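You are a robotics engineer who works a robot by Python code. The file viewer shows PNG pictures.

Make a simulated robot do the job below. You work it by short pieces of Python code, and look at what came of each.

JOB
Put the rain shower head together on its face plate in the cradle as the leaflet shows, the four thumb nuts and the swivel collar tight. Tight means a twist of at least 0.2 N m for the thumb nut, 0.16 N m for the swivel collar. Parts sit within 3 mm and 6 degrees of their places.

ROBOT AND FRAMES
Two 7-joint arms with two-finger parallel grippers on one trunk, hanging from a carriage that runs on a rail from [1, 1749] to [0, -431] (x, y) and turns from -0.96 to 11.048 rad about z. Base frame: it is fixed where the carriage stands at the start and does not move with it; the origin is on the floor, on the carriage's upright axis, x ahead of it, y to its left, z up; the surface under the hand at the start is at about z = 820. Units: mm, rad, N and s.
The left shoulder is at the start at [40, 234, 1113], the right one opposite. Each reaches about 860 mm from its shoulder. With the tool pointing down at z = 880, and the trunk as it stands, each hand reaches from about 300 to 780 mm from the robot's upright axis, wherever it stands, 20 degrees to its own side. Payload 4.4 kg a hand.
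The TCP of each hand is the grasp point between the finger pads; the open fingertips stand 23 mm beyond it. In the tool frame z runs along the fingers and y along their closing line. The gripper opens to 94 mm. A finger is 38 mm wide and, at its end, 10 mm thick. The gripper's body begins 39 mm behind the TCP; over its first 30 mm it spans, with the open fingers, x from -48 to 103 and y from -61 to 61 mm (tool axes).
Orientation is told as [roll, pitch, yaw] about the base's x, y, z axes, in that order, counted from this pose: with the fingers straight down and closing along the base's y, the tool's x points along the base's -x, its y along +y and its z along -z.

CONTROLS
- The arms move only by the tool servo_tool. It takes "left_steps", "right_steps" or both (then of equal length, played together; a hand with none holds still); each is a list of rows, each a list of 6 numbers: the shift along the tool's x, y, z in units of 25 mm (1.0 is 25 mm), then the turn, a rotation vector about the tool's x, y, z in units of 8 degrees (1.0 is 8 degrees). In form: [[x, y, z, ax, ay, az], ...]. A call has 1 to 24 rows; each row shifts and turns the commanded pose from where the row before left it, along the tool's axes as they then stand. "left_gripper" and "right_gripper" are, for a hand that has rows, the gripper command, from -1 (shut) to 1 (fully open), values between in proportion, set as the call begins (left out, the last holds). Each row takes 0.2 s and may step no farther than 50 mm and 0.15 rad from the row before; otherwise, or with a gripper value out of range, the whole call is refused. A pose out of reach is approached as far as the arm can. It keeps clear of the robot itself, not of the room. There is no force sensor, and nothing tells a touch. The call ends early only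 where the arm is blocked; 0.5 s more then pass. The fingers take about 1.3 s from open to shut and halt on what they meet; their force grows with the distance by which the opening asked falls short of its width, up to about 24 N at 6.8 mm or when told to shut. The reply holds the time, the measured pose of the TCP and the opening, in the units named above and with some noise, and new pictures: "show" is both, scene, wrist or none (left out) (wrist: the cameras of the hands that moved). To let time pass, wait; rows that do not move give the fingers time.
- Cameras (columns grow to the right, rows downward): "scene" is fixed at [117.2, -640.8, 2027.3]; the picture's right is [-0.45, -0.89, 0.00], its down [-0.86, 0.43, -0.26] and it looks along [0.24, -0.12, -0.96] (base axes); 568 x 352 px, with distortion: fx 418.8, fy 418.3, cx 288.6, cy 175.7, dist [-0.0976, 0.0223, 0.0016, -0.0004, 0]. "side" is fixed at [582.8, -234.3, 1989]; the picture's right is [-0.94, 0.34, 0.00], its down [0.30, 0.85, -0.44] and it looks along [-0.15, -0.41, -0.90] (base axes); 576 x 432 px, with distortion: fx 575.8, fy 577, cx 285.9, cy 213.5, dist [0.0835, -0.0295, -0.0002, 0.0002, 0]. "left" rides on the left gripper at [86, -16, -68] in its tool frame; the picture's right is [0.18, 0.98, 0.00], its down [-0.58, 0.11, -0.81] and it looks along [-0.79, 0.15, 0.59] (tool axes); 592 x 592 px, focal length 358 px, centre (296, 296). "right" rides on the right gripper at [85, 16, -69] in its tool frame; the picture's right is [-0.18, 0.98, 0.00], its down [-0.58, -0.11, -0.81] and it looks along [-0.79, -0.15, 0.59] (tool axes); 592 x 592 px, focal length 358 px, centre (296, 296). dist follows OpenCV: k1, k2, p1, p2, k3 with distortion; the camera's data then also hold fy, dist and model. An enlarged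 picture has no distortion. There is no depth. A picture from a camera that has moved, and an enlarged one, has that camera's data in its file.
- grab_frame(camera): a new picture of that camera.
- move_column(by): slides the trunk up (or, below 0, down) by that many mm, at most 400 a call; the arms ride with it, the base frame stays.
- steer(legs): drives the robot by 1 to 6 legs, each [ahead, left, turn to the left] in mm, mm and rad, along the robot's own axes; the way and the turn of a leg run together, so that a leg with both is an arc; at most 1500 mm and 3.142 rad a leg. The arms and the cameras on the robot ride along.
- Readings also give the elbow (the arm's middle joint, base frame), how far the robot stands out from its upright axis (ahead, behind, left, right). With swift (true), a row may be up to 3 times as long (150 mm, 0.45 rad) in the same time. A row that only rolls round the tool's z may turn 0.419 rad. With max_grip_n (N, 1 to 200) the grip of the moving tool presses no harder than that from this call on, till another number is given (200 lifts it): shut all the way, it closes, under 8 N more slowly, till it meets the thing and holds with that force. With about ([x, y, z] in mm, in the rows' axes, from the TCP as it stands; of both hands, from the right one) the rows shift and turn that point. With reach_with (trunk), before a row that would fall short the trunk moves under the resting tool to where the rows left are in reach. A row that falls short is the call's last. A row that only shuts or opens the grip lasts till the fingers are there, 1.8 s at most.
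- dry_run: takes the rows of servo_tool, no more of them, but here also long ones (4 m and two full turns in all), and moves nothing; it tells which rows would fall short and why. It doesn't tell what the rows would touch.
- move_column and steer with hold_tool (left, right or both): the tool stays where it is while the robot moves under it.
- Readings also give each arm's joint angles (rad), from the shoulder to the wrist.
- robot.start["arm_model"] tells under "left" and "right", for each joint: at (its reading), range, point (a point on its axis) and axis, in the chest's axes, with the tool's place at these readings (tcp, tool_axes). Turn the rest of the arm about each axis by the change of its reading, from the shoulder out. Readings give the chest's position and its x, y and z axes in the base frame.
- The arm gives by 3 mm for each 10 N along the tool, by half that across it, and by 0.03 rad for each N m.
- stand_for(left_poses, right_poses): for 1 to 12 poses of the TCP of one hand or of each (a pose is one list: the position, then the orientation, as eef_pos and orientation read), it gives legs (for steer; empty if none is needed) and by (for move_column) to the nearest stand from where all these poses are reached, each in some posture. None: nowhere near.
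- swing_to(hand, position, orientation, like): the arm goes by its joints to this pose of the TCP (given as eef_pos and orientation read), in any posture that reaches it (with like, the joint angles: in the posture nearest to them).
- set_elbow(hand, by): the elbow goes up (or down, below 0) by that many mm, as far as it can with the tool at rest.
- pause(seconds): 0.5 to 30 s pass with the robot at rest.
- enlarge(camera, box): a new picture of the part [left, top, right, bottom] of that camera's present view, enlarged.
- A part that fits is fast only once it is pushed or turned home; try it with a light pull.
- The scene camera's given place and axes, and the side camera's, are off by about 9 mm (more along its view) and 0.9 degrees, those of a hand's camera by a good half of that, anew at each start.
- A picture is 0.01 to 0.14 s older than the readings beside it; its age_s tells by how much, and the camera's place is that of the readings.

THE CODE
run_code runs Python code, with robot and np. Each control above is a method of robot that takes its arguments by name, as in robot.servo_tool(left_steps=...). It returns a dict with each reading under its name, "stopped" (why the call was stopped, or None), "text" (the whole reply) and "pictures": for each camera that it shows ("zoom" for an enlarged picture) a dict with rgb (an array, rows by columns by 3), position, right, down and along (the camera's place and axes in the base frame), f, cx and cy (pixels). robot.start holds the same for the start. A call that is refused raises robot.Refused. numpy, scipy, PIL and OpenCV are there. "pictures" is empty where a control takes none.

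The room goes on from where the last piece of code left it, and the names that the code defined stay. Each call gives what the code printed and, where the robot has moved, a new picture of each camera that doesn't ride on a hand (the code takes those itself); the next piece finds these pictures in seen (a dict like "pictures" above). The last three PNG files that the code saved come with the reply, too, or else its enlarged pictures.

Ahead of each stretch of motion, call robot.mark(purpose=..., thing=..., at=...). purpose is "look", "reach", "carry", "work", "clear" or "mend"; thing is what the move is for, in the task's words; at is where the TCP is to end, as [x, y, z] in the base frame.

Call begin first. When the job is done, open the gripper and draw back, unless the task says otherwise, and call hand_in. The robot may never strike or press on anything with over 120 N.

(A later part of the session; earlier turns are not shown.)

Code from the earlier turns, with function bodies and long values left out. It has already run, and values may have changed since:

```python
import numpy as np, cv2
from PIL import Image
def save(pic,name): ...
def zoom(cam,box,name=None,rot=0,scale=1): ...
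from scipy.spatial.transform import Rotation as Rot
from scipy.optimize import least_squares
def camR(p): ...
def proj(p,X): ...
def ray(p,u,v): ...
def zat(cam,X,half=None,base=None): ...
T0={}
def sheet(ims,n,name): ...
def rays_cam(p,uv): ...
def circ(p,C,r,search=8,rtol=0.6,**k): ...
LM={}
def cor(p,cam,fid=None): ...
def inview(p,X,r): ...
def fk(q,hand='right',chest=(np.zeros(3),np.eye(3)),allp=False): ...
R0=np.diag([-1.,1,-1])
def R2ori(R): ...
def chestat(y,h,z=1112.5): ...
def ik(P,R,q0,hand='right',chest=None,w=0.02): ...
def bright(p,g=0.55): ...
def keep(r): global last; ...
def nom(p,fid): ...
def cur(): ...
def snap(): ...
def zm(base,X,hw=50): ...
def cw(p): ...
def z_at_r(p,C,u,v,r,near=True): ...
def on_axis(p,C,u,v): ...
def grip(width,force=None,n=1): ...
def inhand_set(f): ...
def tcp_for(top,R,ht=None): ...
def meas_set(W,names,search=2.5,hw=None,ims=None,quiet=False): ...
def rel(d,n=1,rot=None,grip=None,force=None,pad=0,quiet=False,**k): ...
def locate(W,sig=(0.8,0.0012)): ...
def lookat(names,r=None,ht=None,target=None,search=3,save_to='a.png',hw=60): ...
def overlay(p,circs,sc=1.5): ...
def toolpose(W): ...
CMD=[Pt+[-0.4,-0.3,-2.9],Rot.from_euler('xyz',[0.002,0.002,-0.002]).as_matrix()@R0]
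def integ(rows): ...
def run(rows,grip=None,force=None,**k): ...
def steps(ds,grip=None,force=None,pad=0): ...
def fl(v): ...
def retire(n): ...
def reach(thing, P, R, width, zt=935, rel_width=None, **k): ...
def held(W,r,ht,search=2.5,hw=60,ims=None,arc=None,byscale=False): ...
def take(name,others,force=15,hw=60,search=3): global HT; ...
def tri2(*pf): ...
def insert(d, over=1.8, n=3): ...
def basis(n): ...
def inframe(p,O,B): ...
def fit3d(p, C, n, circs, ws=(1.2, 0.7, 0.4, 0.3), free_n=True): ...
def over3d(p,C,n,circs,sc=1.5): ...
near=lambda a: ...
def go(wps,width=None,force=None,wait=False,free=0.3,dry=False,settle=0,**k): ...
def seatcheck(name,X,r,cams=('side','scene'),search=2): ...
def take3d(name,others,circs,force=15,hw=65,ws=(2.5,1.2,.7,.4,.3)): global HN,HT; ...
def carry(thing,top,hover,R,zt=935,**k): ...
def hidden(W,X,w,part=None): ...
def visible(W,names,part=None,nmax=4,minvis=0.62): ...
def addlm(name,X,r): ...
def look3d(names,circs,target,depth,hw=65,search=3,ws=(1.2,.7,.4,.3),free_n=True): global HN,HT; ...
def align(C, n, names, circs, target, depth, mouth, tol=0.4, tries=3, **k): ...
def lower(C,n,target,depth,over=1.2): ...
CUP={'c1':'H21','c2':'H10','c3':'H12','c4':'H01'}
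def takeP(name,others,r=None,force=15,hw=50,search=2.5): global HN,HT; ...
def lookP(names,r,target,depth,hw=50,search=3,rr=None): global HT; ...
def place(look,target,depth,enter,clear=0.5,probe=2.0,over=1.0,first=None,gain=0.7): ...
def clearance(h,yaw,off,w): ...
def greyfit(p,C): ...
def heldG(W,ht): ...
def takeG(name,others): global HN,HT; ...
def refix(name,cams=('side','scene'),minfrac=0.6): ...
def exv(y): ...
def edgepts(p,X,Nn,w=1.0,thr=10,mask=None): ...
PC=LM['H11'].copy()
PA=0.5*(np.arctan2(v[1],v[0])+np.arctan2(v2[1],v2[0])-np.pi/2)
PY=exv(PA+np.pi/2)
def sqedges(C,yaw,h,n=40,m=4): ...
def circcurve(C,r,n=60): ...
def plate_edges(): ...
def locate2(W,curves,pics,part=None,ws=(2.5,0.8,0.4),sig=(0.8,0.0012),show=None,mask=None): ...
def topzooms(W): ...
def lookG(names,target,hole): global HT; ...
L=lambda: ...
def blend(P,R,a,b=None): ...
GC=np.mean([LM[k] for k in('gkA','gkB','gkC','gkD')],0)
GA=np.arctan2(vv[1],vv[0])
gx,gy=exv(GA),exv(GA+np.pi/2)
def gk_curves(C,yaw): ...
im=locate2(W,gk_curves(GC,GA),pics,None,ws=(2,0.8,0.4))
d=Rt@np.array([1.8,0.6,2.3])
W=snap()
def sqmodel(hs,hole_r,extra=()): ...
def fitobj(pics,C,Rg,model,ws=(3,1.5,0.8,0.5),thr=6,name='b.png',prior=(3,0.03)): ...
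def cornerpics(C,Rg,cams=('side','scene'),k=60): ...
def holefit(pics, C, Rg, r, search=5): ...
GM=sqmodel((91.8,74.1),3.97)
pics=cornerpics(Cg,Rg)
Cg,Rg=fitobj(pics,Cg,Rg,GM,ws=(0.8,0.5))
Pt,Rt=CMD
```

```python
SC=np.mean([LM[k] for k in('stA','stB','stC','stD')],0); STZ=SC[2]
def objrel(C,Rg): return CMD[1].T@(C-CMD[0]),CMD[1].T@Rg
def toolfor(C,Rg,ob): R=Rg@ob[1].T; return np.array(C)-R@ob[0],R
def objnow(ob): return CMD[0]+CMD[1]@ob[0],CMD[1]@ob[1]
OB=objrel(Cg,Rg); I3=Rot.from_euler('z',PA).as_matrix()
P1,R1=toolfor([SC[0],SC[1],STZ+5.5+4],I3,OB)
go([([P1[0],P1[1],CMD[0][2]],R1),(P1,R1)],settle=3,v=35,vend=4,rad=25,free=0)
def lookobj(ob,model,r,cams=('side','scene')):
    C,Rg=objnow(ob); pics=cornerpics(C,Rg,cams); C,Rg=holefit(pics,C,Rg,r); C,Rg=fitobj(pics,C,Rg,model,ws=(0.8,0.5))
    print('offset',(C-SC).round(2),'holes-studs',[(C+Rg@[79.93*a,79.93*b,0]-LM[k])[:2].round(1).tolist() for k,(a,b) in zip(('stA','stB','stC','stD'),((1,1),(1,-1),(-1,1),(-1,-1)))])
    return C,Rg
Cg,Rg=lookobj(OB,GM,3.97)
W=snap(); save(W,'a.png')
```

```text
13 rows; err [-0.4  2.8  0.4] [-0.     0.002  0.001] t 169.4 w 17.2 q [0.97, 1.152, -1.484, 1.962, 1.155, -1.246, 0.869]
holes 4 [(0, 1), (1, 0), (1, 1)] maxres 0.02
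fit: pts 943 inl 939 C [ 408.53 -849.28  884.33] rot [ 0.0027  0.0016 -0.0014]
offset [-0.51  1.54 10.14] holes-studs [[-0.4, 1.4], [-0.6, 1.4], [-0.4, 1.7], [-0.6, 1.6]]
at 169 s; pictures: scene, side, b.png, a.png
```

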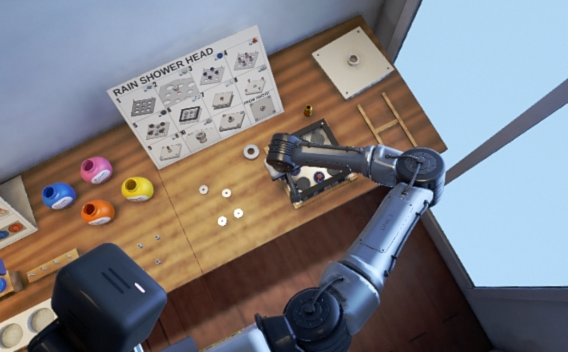

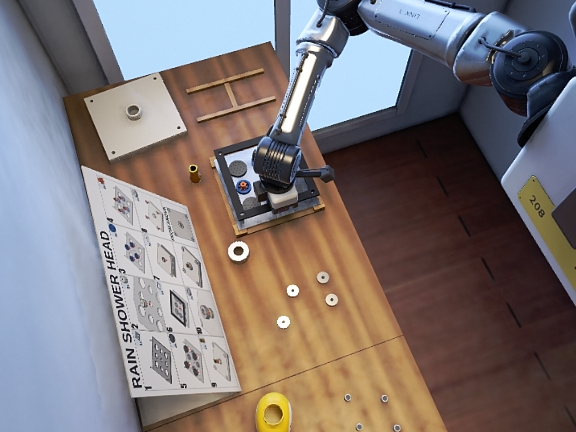

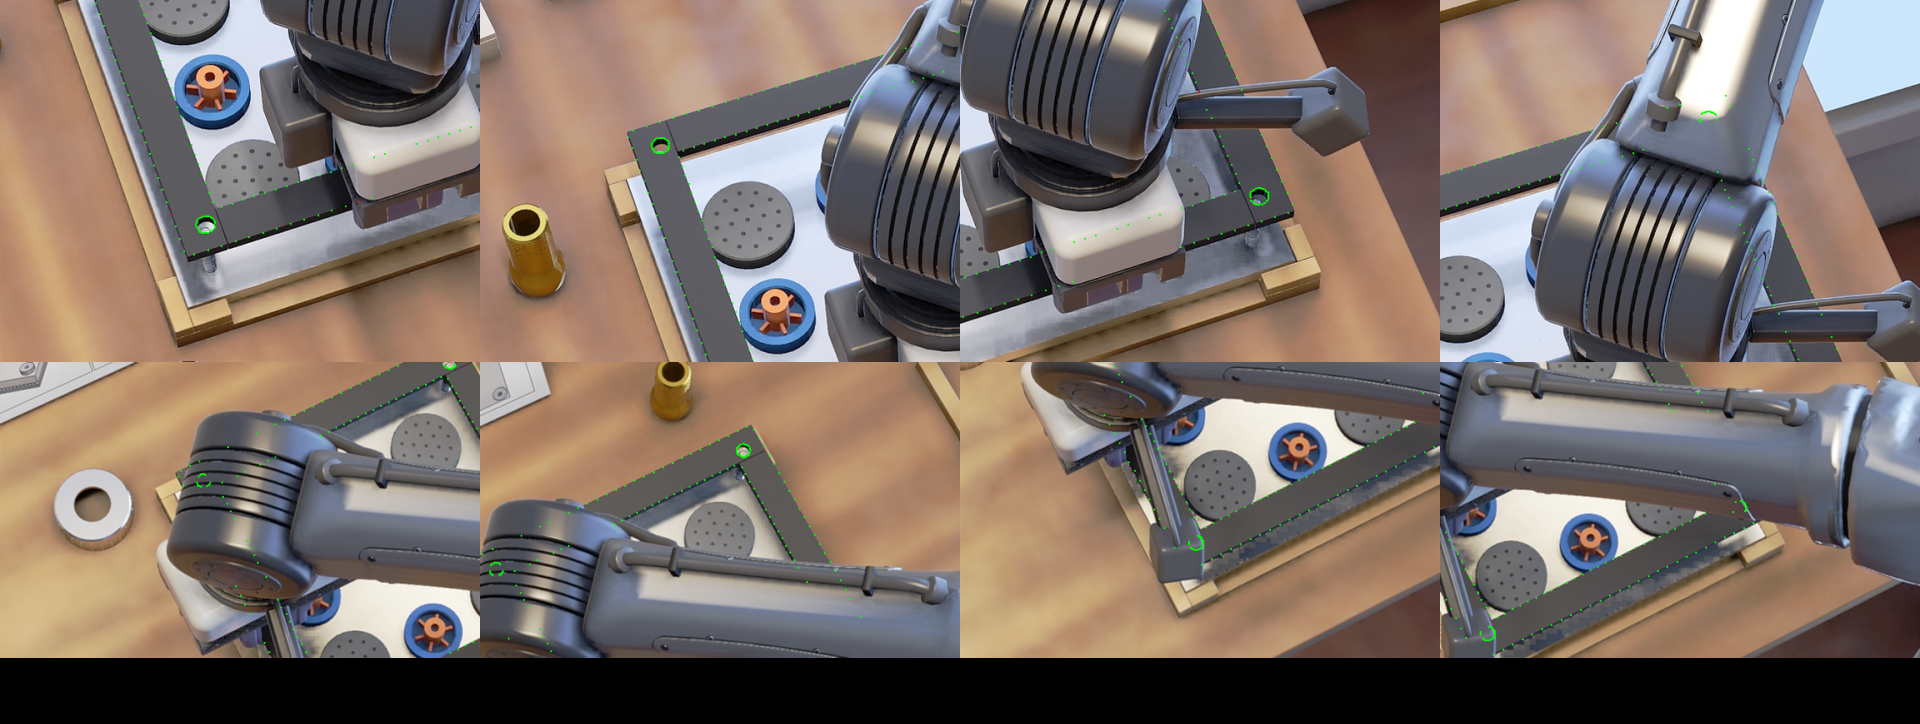

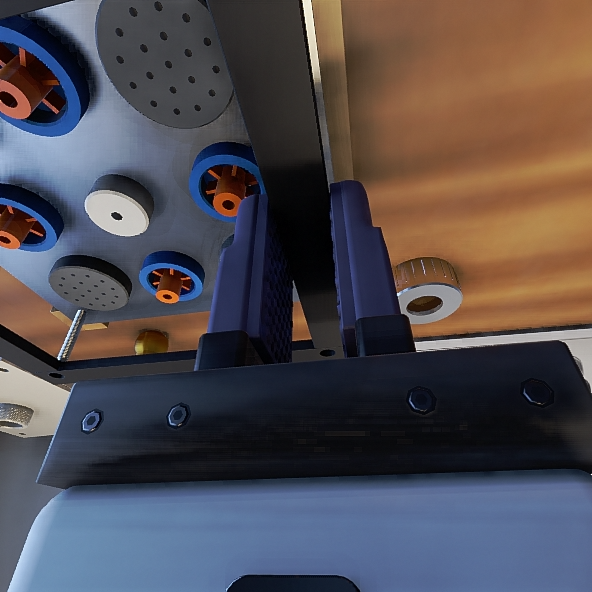

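```python
OB=objrel(Cg,Rg)
steps([[0.4,-1.3,-1],[0.4,-1.3,-3],[0.4,-1.3,-6],[0.4,-1.3,-10]],pad=2)
Cg,Rg=lookobj(OB,GM,3.97,cams=('side',)); print(objnow(OB)[0]-Cg)
```

```text
steps: meas-cmd [-0.4  0.2  0. ] w 17.2 t 170.7
holes 2 [(1, 0), (1, 1)] maxres 0.0
fit: pts 444 inl 405 C [ 408.56 -852.05  873.46] rot [ 0.0017  0.0015 -0.0012]
offset [-0.48 -1.23 -0.73] holes-studs [[-0.4, -1.3], [-0.6, -1.3], [-0.4, -1.1], [-0.6, -1.1]]
[0.3622 1.4702 0.8713]
at 171 s; pictures: scene, side, b.png
```

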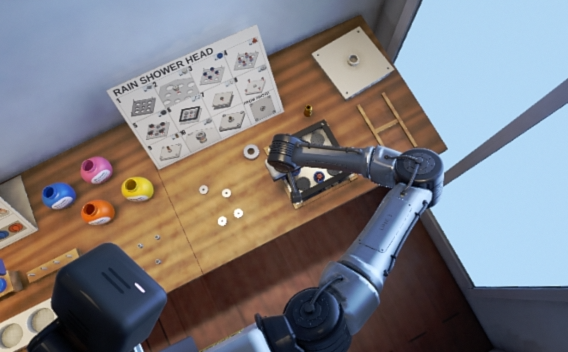

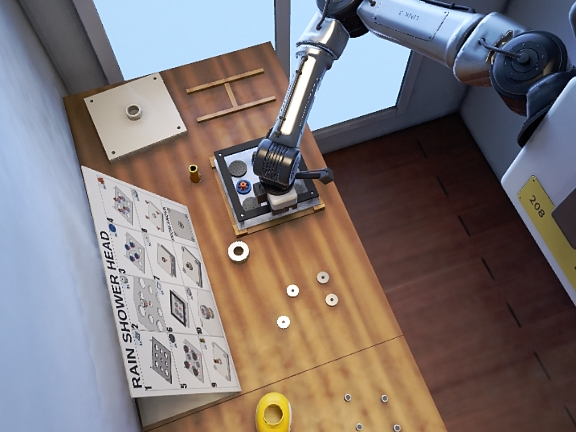

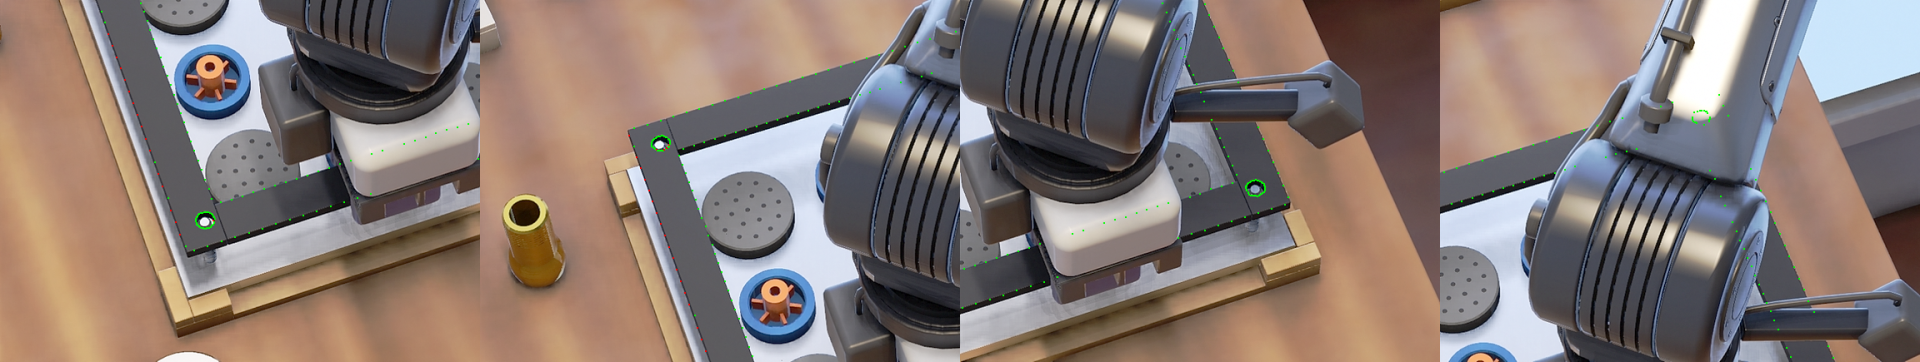

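```python
steps([[0.2,0.5,-3],[0.2,0.7,-8],[0.2,0.7,-14],[0.2,0.7,-18.5]],pad=2)
Cg,Rg=lookobj(OB,GM,3.97); W=snap(); meas_set(W,visible(W,['whiteS','c1','c2','c4','collar']),quiet=True); locate(W); Pt,Rt=toolpose(W)
print('fingertips over plate',Pt[2]-23-PC[2],Pt-PC); save(W,'a.png')
```

```text
steps: meas-cmd [-1.4  2.3 -2.4] w 17.2 t 172.0
holes 1 [(1, 0)] maxres 0.0
fit: pts 977 inl 967 C [ 408.5  -849.97  854.76] rot [ 0.002   0.0017 -0.0029]
offset [ -0.54   0.85 -19.43] holes-studs [[-0.3, 0.6], [-0.8, 0.6], [-0.3, 1.1], [-0.8, 1.1]]
frame 89 n 2 corr [-0.26 -0.05  0.72] [-0.0002 -0.0005  0.    ] maxres 1.0
fingertips over plate 8.872675136254088 [-0.7968 84.1193 31.8727]
at 172 s; pictures: scene, side, b.png, a.png
```

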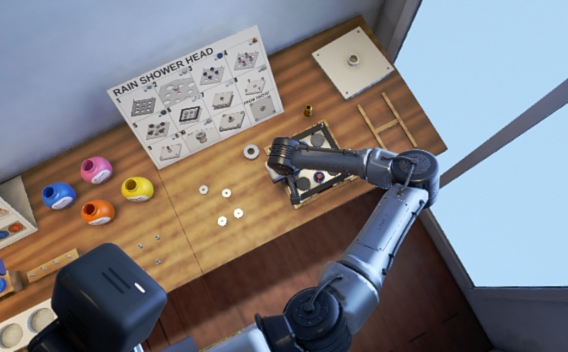

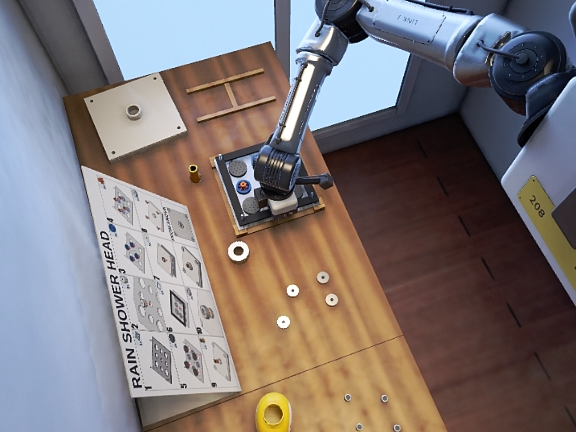

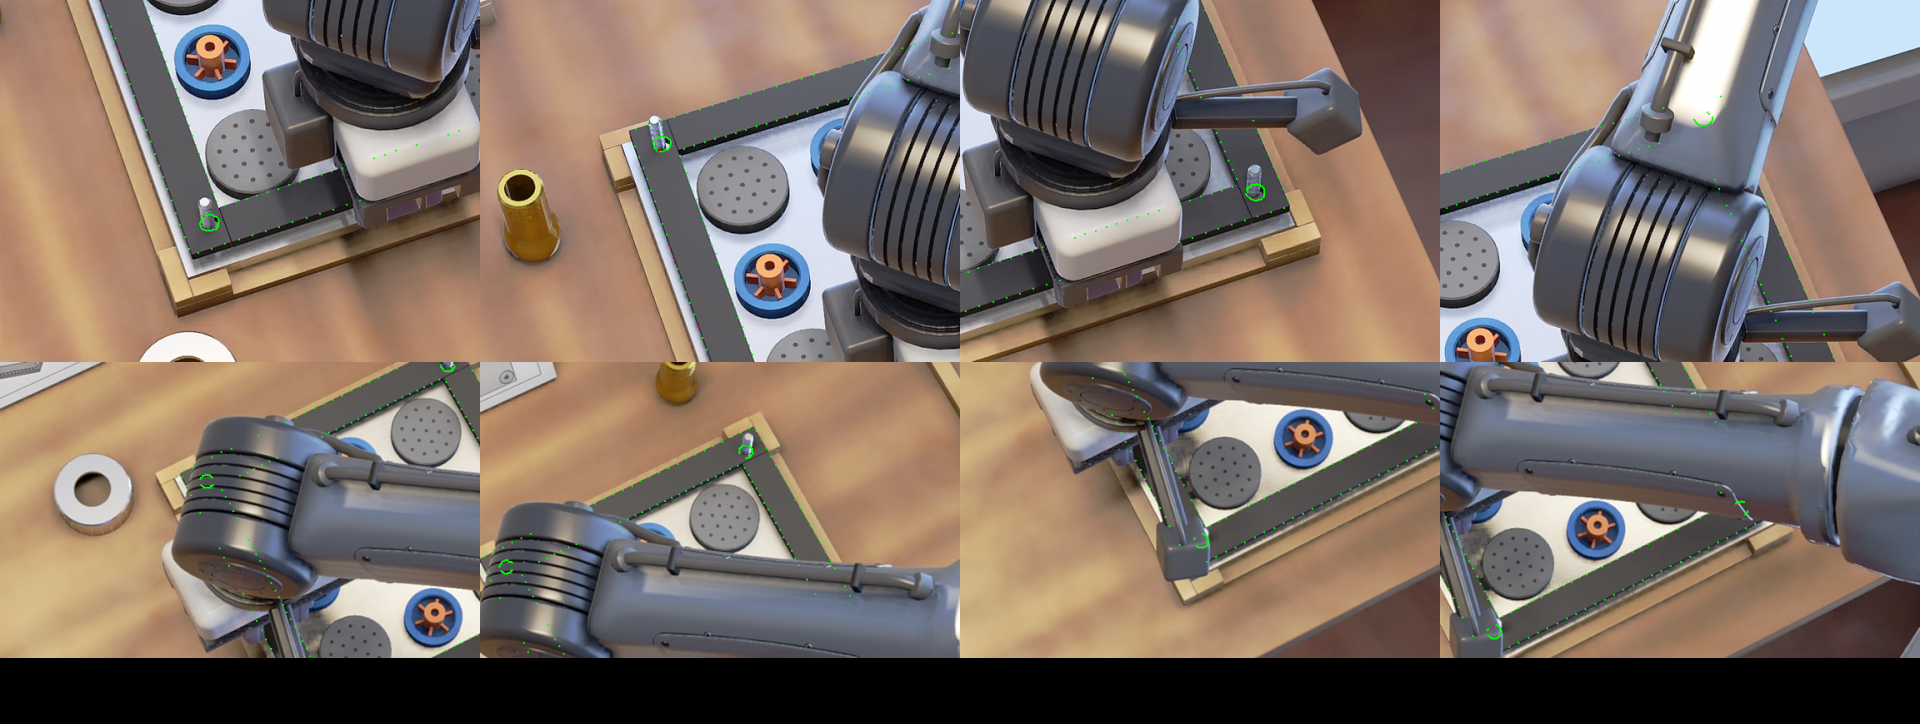

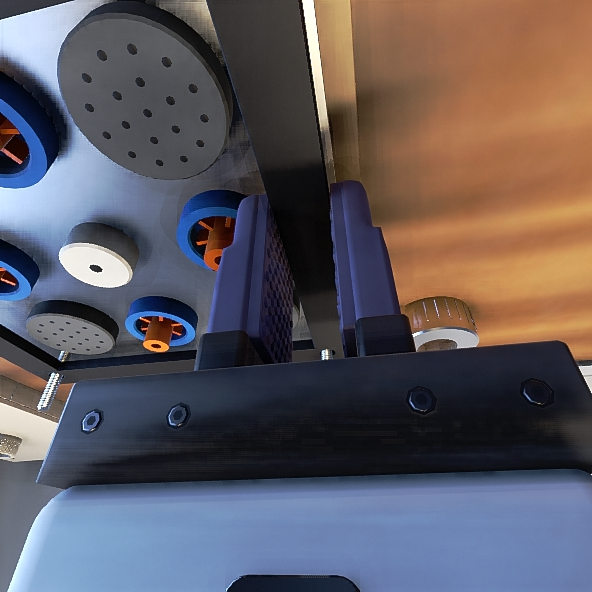

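```python
def Rlean(yaw,lean): return Rot.from_euler('z',yaw).as_matrix()@Rot.from_euler('y',-lean).as_matrix()@R0
print(Rlean(0,0.2)[:,2])
BCn=np.mean([LM[k] for k in('bpA','bpB','bpC','bpD')],0); vv=(LM['bpA']-LM['bpC']+LM['bpB']-LM['bpD']); BA_=np.arctan2(vv[1],vv[0]); print(BCn,BA_,LM['hub'])
qn=np.array(last['right_joint angles'])
for h in(0.3,0.45,0.6):
    for z in(1080,1130):
        for lean in(0.12,0.2,0.28):
            R=Rlean(-0.82,lean); P=LM['hub']-[0,0,10]-23*R[:,2]
            ch=chestat(-429,h,z); q,e,er=ik(P,R,qn,chest=ch); _,_,pts,_=fk(q,'right',ch,True)
            print(h,z,lean,'dist',round(np.linalg.norm(pts[5]-pts[1]),1),'err',round(e,1),q.round(2))
```

```text
[ 0.1987  0.     -0.9801]
[  643.5798 -1127.6185   840.271 ] 0.10393687697207106 [  643.5128 -1127.6301   856.3324]
0.3 1080 0.12 dist 703.0 err 0.5 [ 1.35  1.1  -1.04  0.18  1.21 -1.41  0.18]
0.3 1080 0.2 dist 689.4 err 0.0 [ 1.24  1.29 -1.22  0.57  1.41 -1.33  0.41]
0.3 1080 0.28 dist 675.4 err 0.0 [ 1.19  1.36 -1.23  0.74  1.4  -1.25  0.52]
0.3 1130 0.12 dist 703.0 err 3.8 [ 1.21  1.09 -0.96  0.18  1.24 -1.32  0.18]
0.3 1130 0.2 dist 695.0 err 0.0 [ 1.14  1.23 -1.2   0.48  1.47 -1.24  0.36]
0.3 1130 0.28 dist 681.4 err 0.0 [ 1.08  1.32 -1.24  0.68  1.47 -1.14  0.5 ]
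0.45 1080 0.12 dist 694.3 err 0.0 [ 1.12  1.45 -1.21  0.49  1.59 -1.37  0.31]
0.45 1080 0.2 dist 680.0 err 0.0 [ 1.09  1.55 -1.3   0.69  1.64 -1.24  0.42]
0.45 1080 0.28 dist 665.9 err 0.0 [ 1.1   1.61 -1.37  0.83  1.63 -1.14  0.52]
0.45 1130 0.12 dist 699.7 err 0.0 [ 0.96  1.37 -1.16  0.37  1.67 -1.28  0.24]
0.45 1130 0.2 dist 685.6 err 0.0 [ 0.94  1.49 -1.32  0.63  1.77 -1.13  0.39]
0.45 1130 0.28 dist 672.0 err 0.0 [ 0.98  1.56 -1.42  0.78  1.75 -1.01  0.5 ]
0.6 1080 0.12 dist 692.0 err 0.0 [ 1.18  1.67 -1.63  0.53  1.95 -1.26  0.25]
0.6 1080 0.2 dist 677.6 err 0.0 [ 1.26  1.75 -1.67  0.72  1.85 -1.16  0.37]
0.6 1080 0.28 dist 663.5 err 0.0 [ 1.27  1.81 -1.68  0.85  1.77 -1.07  0.47]
0.6 1130 0.12 dist 697.4 err 0.0 [ 0.81  1.57 -1.63  0.43  2.32 -1.14  0.16]
0.6 1130 0.2 dist 683.3 err 0.0 [ 1.14  1.68 -1.84  0.65  2.12 -1.01  0.3 ]
0.6 1130 0.28 dist 669.6 err 0.0 [ 1.23  1.75 -1.87  0.8   1.96 -0.92  0.42]
at 172 s; pictures: none, as the robot has not moved
```

```python
CMD[0]=CMD[0]+0.6*(Pt-CMD[0])
steps([[0,-0.5,1.5]])
robot.mark(purpose='clear',thing='black gasket',at=fl(CMD[0]+[0,0,40]))
grip(24.5)
RB=Rlean(-0.82,0.2); PB=LM['hub']-[0,0,10]-23*RB[:,2]
robot.mark(purpose='reach',thing='back plate',at=fl(PB)); reach.prev='back plate'
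P0=CMD[0].copy()
go([([P0[0],P0[1],955],CMD[1]),([515,-995,960],RB)],settle=1)
pics=cornerpics(PC+[0,0,5.5],I3); Cg,Rg=fitobj(pics,PC+[-0.3,0.5,5.7],I3,GM,ws=(1.5,0.8,0.5)); print(Cg-PC)
save(dict(rgb=cv2.resize(zat('side',PC,60)['rgb'],None,fx=1.7,fy=1.7,interpolation=cv2.INTER_CUBIC)),'a.png')
```

```text
steps: meas-cmd [-0.2  0.4  0.9] w 17.2 t 172.8
grip 24.2 [408.8, -768.0, 873.3] 173.7
12 rows; err [ 0.3 -2.6  2.1] [ 0.     0.    -0.002] t 176.5 w 24.2 q [1.052, 1.225, -1.316, 1.389, 1.264, -1.203, 1.035]
fit: pts 1238 inl 1211 C [ 409.33 -850.22  844.13] rot [ 0.0001 -0.0008 -0.0009]
[0.2558 0.6602 5.7406]
at 177 s; pictures: scene, side, b.png, a.png
```

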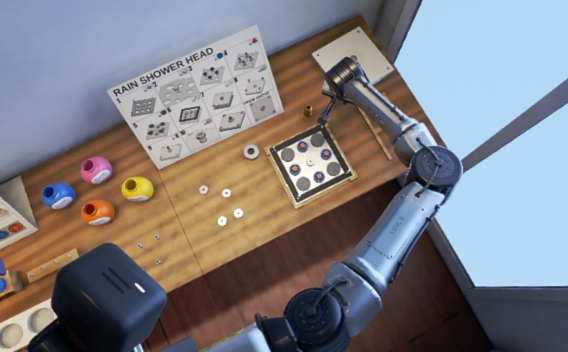

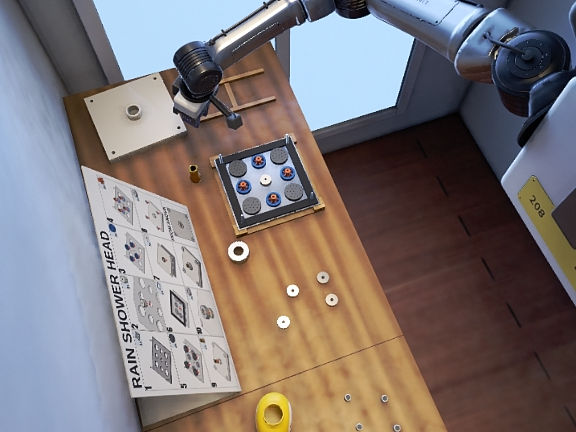

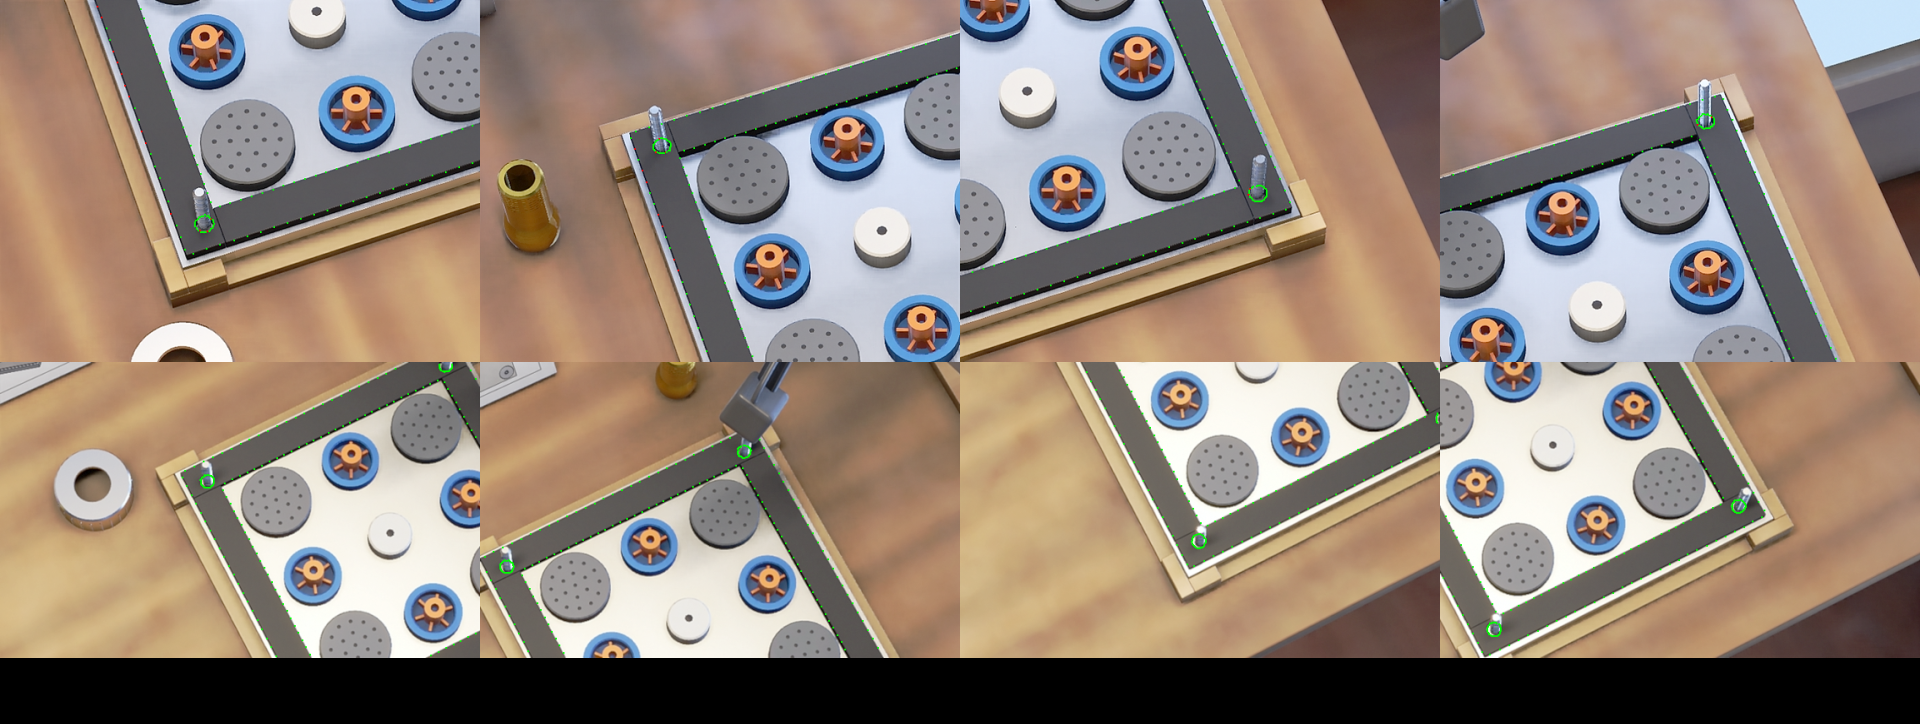

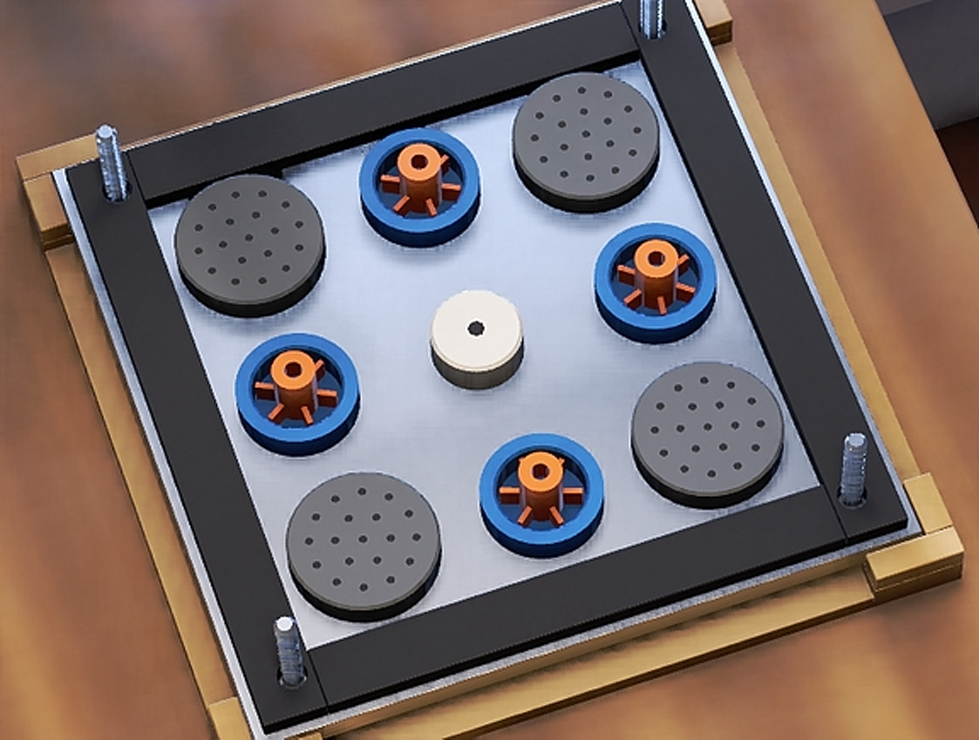

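```python
for c in CUP:
    X0=LM[CUP[c]]+[0,0,18]; pf=[]
    for cam in('side','scene'):
        z=cor(zat(cam,X0),cam); pf.append((z,circ(z,X0,6.03,search=2,rtol=.2)))
    Y,e=tri2(*pf); print('rotor',c,(Y-X0).round(2),[round(f['frac'],2) for _,f in pf])
r=keep(robot.steer(legs=[[0,-13,0],[0,0,0.45]],hold_tool='both')); print(r['stopped']); print(r['text'])
r=keep(robot.move_column(by=-165,hold_tool='both')); print(r['stopped']); print(r['text'])
```

```text
rotor c1 [ 0.84 -1.26 -0.29] [np.float64(0.99), np.float64(1.0)]
rotor c2 [-0.63 -0.27 -0.24] [np.float64(0.97), np.float64(1.0)]
rotor c3 [-0.37 -0.75 -0.23] [np.float64(0.97), np.float64(1.0)]
rotor c4 [-0.34 -0.53 -0.27] [np.float64(0.96), np.float64(1.0)]
None
time: 181.1
left_eef_pos: [449.3, -16.0, 1119.7]
left_orientation: [-0.001, 0.006, -0.005]
left_grip_width: 94.0
left_joint angles: [1.332, 0.565, -1.21, 1.539, 1.361, -1.796, 0.461]
left_elbow: [152.2, 99.9, 1215.4]
right_eef_pos: [514.0, -997.7, 962.3]
right_orientation: [0.001, -0.203, -0.819]
right_grip_width: 24.2
right_joint angles: [0.892, 1.861, -1.632, 1.635, 1.511, -0.749, 1.136]
right_elbow: [240.9, -978.4, 1332.2]
trunk travel left (down, up): [-421.0, 349.0]
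robot x, y, heading: [-1.0, -428.4, 0.448]
stands out: [639.0, 98.0, 491.0, 777.0]
chest position: [0.1, -427.9, 1284.0]
chest axes: [[0.9015, 0.4328, 0.0], [-0.4328, 0.9015, 0.0], [-0.0001, 0.0, 1.0]]
None
time: 184.1
left_eef_pos: [450.3, -15.0, 1119.7]
left_orientation: [-0.001, 0.006, -0.005]
left_grip_width: 94.0
left_joint angles: [1.602, 0.511, -1.148, 1.431, 1.539, -2.011, 0.468]
left_elbow: [173.2, 90.5, 1147.5]
right_eef_pos: [513.9, -997.5, 962.8]
right_orientation: [0.001, -0.203, -0.819]
right_grip_width: 24.2
right_joint angles: [0.953, 2.068, -1.297, 1.745, 1.63, -1.136, 1.012]
right_elbow: [178.3, -982.0, 1216.7]
trunk travel left (down, up): [-256.0, 514.0]
robot x, y, heading: [-1.0, -428.4, 0.448]
stands out: [638.0, 153.0, 475.0, 777.0]
chest position: [-0.0, -427.5, 1121.7]
chest axes: [[0.9017, 0.4324, -0.0001], [-0.4324, 0.9017, 0.0001], [0.0001, 0.0, 1.0]]
at 184 s; pictures: scene, side, 798_zoom.png, 799_zoom.png, 800_zoom.png
```

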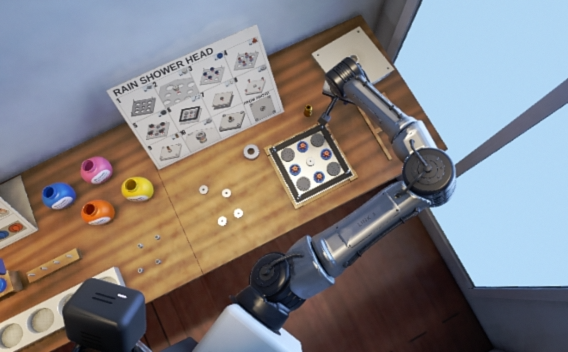

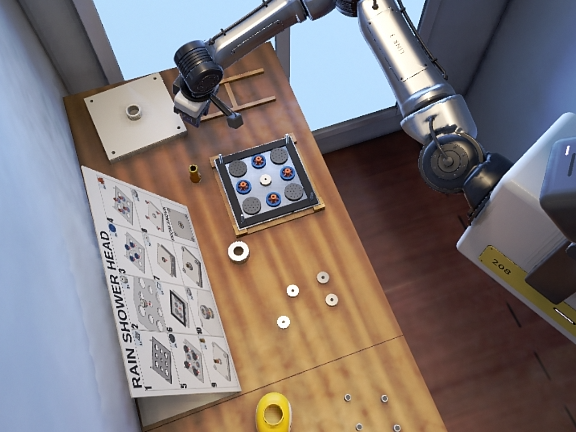

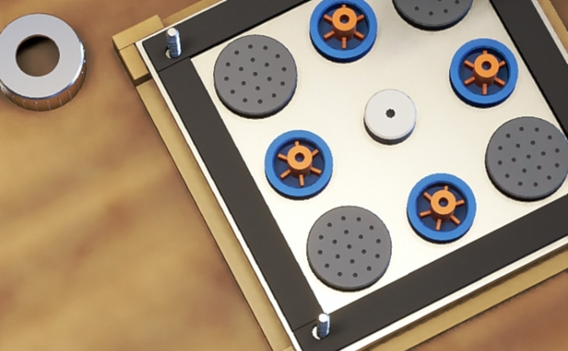

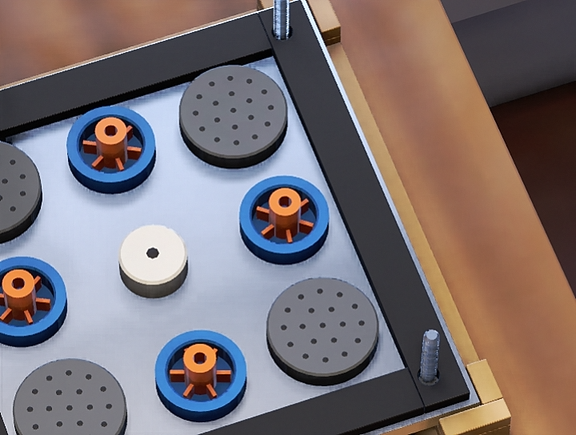

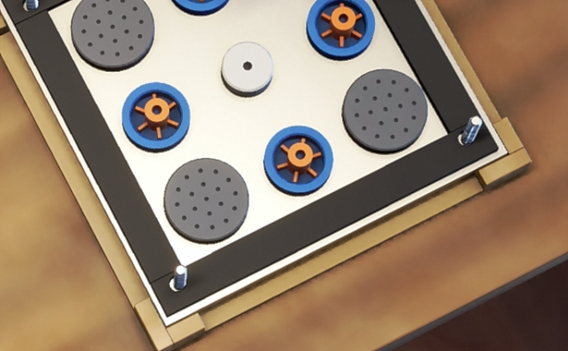

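```python
CMD[:]=cur()
wp=[(PB+[-5,5,55],RB),(PB+[0,0,5],RB)]
go(wp,dry=True)
go(wp,width=52,settle=3,vend=4,rad=30)
W=snap(); meas_set(W,visible(W,['hub','bpA','bpB','bpC','bpD']),search=3.5); locate(W); Pt,Rt=toolpose(W); print(Pt-PB,Pt-CMD[0])
z=cw(zm(W,LM['hub']-[0,0,6],70)); Hh=LM['hub']
sheet([W['rgb'],overlay(z,[(Hh,13.46),(Hh,17),(Hh-[0,0,16],18),(Hh-[0,0,16],13.46)],1)],2,'a.png')
```

```text
8 every row is in reach
11 rows; err [ 1.3 -1.8 -1.7] [-0.002 -0.003  0.001] t 186.3 w 52.2 q [0.904, 1.491, -1.203, 0.618, 1.71, -1.171, 0.384]
hub right 90 d [-1.    0.34] dr -0.29 frac 0.74
bpD right 90 d [0.39 1.69] dr -0.1 frac 0.83
bpB right 90 d [-2.48  1.55] dr -0.01 frac 0.9
frame 90 n 3 corr [-0.24  1.36  1.28] [-0.001  -0.0005 -0.0001] maxres 1.7
[ 1.078  -0.5062  4.7117] [0.6866 0.037  0.2139]
at 186 s; pictures: scene, side, a.png
```

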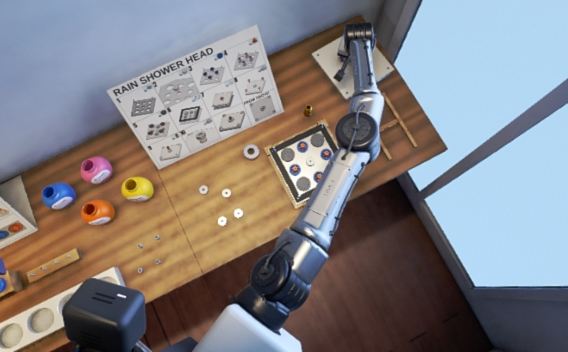

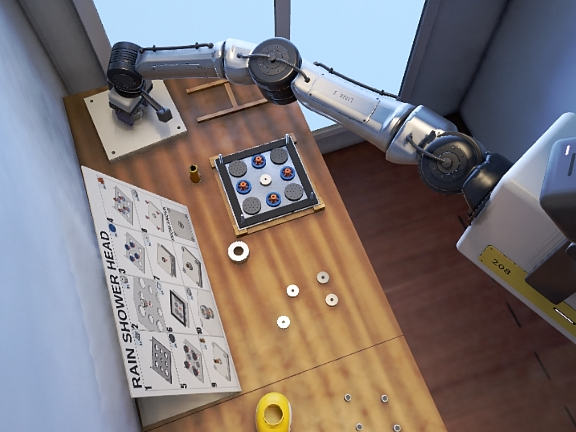

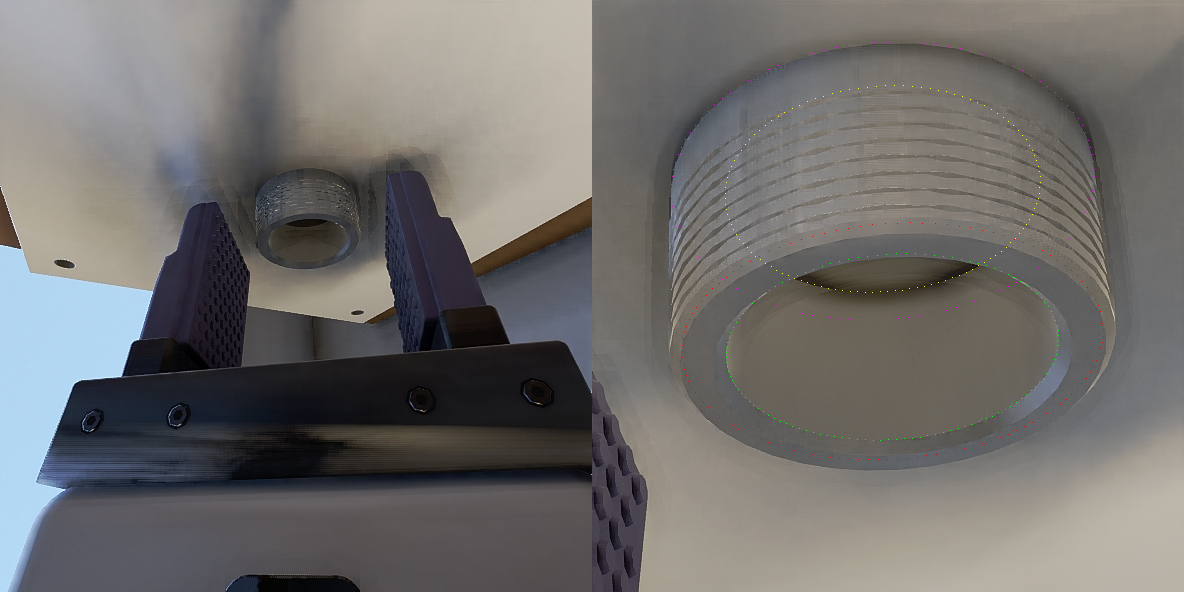

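```python
blend(Pt,Rt,0.8)
steps([[-0.5,0.3,-2.5],[-1,0.5,-5]])
grip(None,200)
Rb=Rot.from_euler('z',BA_).as_matrix(); OB=objrel(BCn,Rb)
Pend,Rend=toolfor([SC[0],SC[1],PC[2]+6+20],I3,OB)
robot.mark(purpose='carry',thing='back plate',at=fl(Pend))
go([(CMD[0]+[-4,4,78],CMD[1])],settle=2,v=25,free=0)
BM=sqmodel((91.85,),3.95)
Xe,Ne=sqedges(BCn,BA_,92)
for cam in('side','scene'):
    acc=[[] for _ in range(4)]
    for k in('bpA','bpB','bpC','bpD'):
        o_,uv,s_=edgepts(cor(T0[k][cam],cam),Xe,Ne,w=3.5,thr=6)
        for e in range(4): acc[e]+=list(s_[e*40:(e+1)*40][o_[e*40:(e+1)*40]])
    print(cam,[(round(float(92+np.median(a)),2),round(float(np.std(a)),2),len(a)) for a in acc])
Cb,Rb=objnow(OB); pics=cornerpics(Cb,Rb); Cb,Rb=holefit(pics,Cb,Rb,3.95); print(Cb-objnow(OB)[0],Rot.from_matrix(Rb).as_euler('xyz'))
W=snap(); save(W,'a.png')
```

```text
steps: meas-cmd [-0.5  0.3  1.5] w 52.2 t 187.0
grip 35.8 [639.8, -1124.1, 870.2] 187.8
6 rows; err [-0.1  1.3  1.6] [-0.002 -0.001  0.001] t 189.1 w 35.8 q [0.993, 1.588, -1.087, 0.77, 1.557, -1.33, 0.461]
side [(94.85, 0.04, 53), (95.02, 0.03, 56), (94.95, 0.05, 56), (94.75, 0.07, 58)]
scene [(94.85, 0.06, 79), (94.85, 0.07, 70), (94.8, 0.07, 81), (94.85, 0.06, 73)]
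holes 10 [(0, 0), (0, 1), (1, 0), (1, 1)] maxres 0.14
[-0.2579  1.4183 -1.3168] [-0.0003  0.0022  0.1039]
at 189 s; pictures: scene, side, a.png
```

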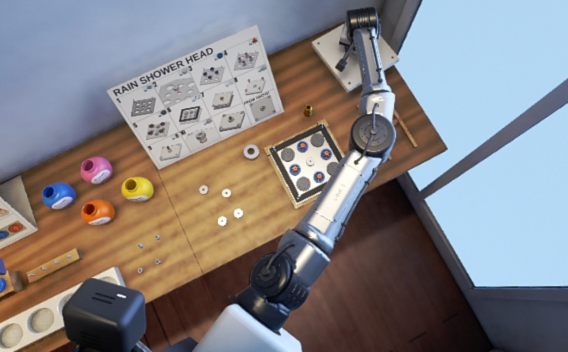

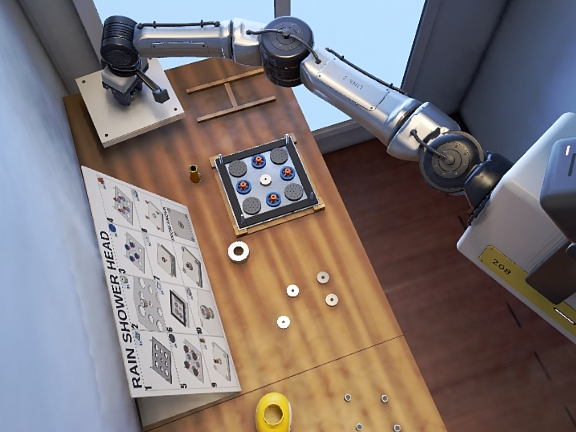

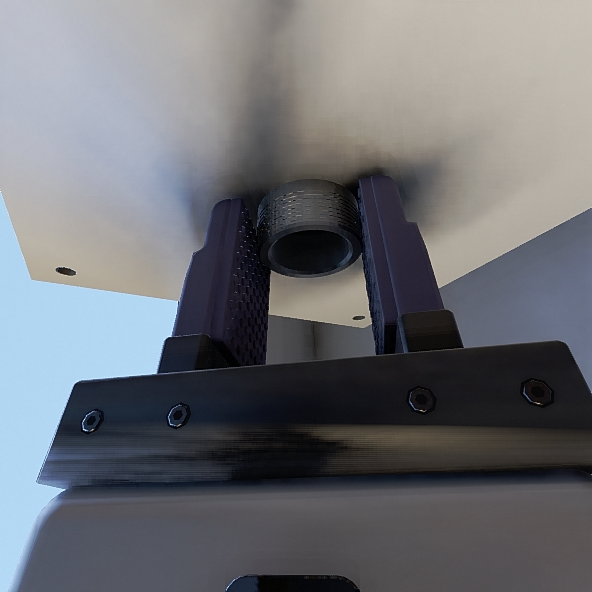

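```python
BM=sqmodel((94.87,),3.95)
OB=objrel(Cb,Rb)
P1,R1=toolfor([SC[0],SC[1],STZ+20+4.5],I3,OB)
wp=[([P1[0],P1[1],CMD[0][2]],R1),(P1,R1)]
go(wp,dry=True,v=32,vend=4,rad=20)
go(wp,settle=3,v=32,vend=4,rad=20,free=0)
def lookobj(ob,model,r,cams=('side','scene')):
    C,Rg=objnow(ob); pics=cornerpics(C,Rg,cams); C,Rg=holefit(pics,C,Rg,r); C,Rg=fitobj(pics,C,Rg,model,ws=(0.8,0.5))
    print('offset',(C-SC).round(2),'holes-studs',[(C+Rg@[79.93*a,79.93*b,-20]-LM[k])[:2].round(1).tolist() for k,(a,b) in zip(('stA','stB','stC','stD'),((1,1),(1,-1),(-1,1),(-1,-1)))],'vs cmd',(C-objnow(ob)[0]).round(2))
    return C,Rg
Cb,Rb=lookobj(OB,BM,3.95)
```

```text
14 every row is in reach
17 rows; err [-0.  -0.1 -0.5] [ 0.001 -0.002  0.003] t 192.6 w 35.8 q [0.949, 2.187, -1.381, 2.375, 1.353, -1.105, 1.695]
holes 7 [(0, 1), (1, 0), (1, 1)] maxres 0.09
fit: pts 680 inl 676 C [ 409.62 -853.56  898.2 ] rot [ 0.0008 -0.0023  0.0009]
offset [ 0.58 -2.74 24.01] holes-studs [[0.6, -2.6], [0.7, -2.7], [0.5, -2.8], [0.7, -2.8]] vs cmd [ 0.58 -2.74 -0.49]
at 193 s; pictures: scene, side, b.png
```

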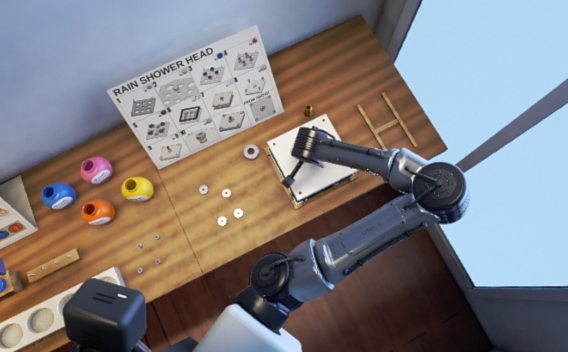

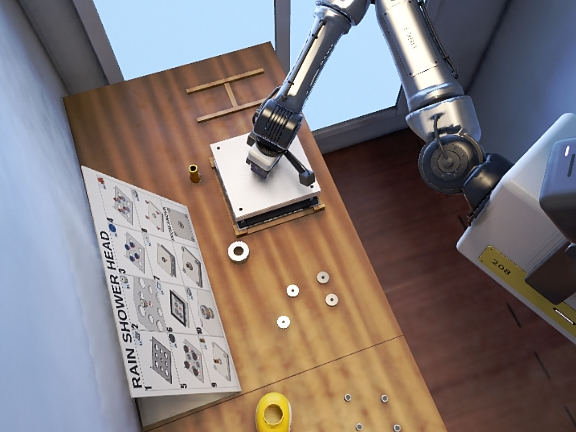

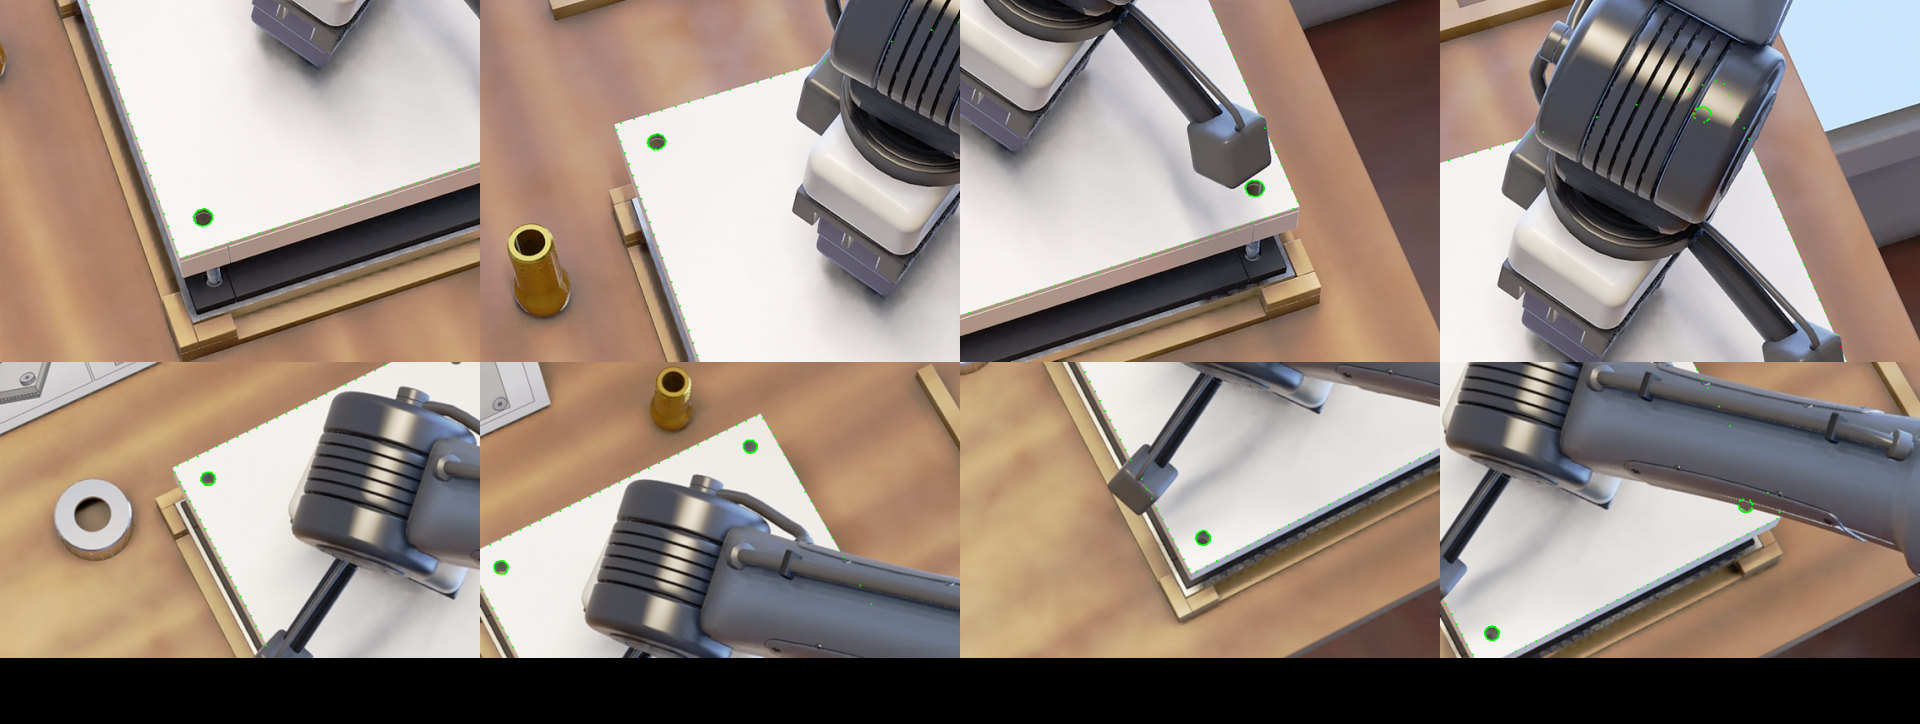

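```python
OB=objrel(Cb,Rb)
steps([[-0.4,2.3,-1.2],[-0.4,2.3,-3]],pad=2)
Cb,Rb=lookobj(OB,BM,3.95)
e=(SC-Cb)[:2]
if np.linalg.norm(e)<1.5:
    OB=objrel(Cb,Rb); e*=0.7
    steps([[e[0],e[1],-1],[e[0],e[1],-4],[e[0],e[1],-8]],pad=1)
    Cb,Rb=lookobj(OB,BM,3.95)
```

```text
steps: meas-cmd [1.  0.2 0.5] w 35.8 t 193.5
holes 8 [(0, 1), (1, 0), (1, 1)] maxres 0.1
fit: pts 689 inl 685 C [ 408.77 -850.78  895.79] rot [ 0.001  -0.002   0.0012]
offset [-0.27  0.04 21.6 ] holes-studs [[-0.3, 0.2], [-0.1, 0.2], [-0.3, -0.0], [-0.1, -0.0]] vs cmd [-0.45  0.48  0.59]
steps: meas-cmd [-0.8  0.2 -0.9] w 35.8 t 194.5
holes 8 [(0, 1), (1, 0), (1, 1)] maxres 0.07
fit: pts 696 inl 692 C [ 408.38 -850.46  886.85] rot [ 0.0011 -0.0011  0.0007]
offset [-0.66  0.36 12.66] holes-studs [[-0.7, 0.5], [-0.6, 0.4], [-0.7, 0.3], [-0.6, 0.3]] vs cmd [-0.58  0.35 -0.94]
at 195 s; pictures: scene, side, b.png
```

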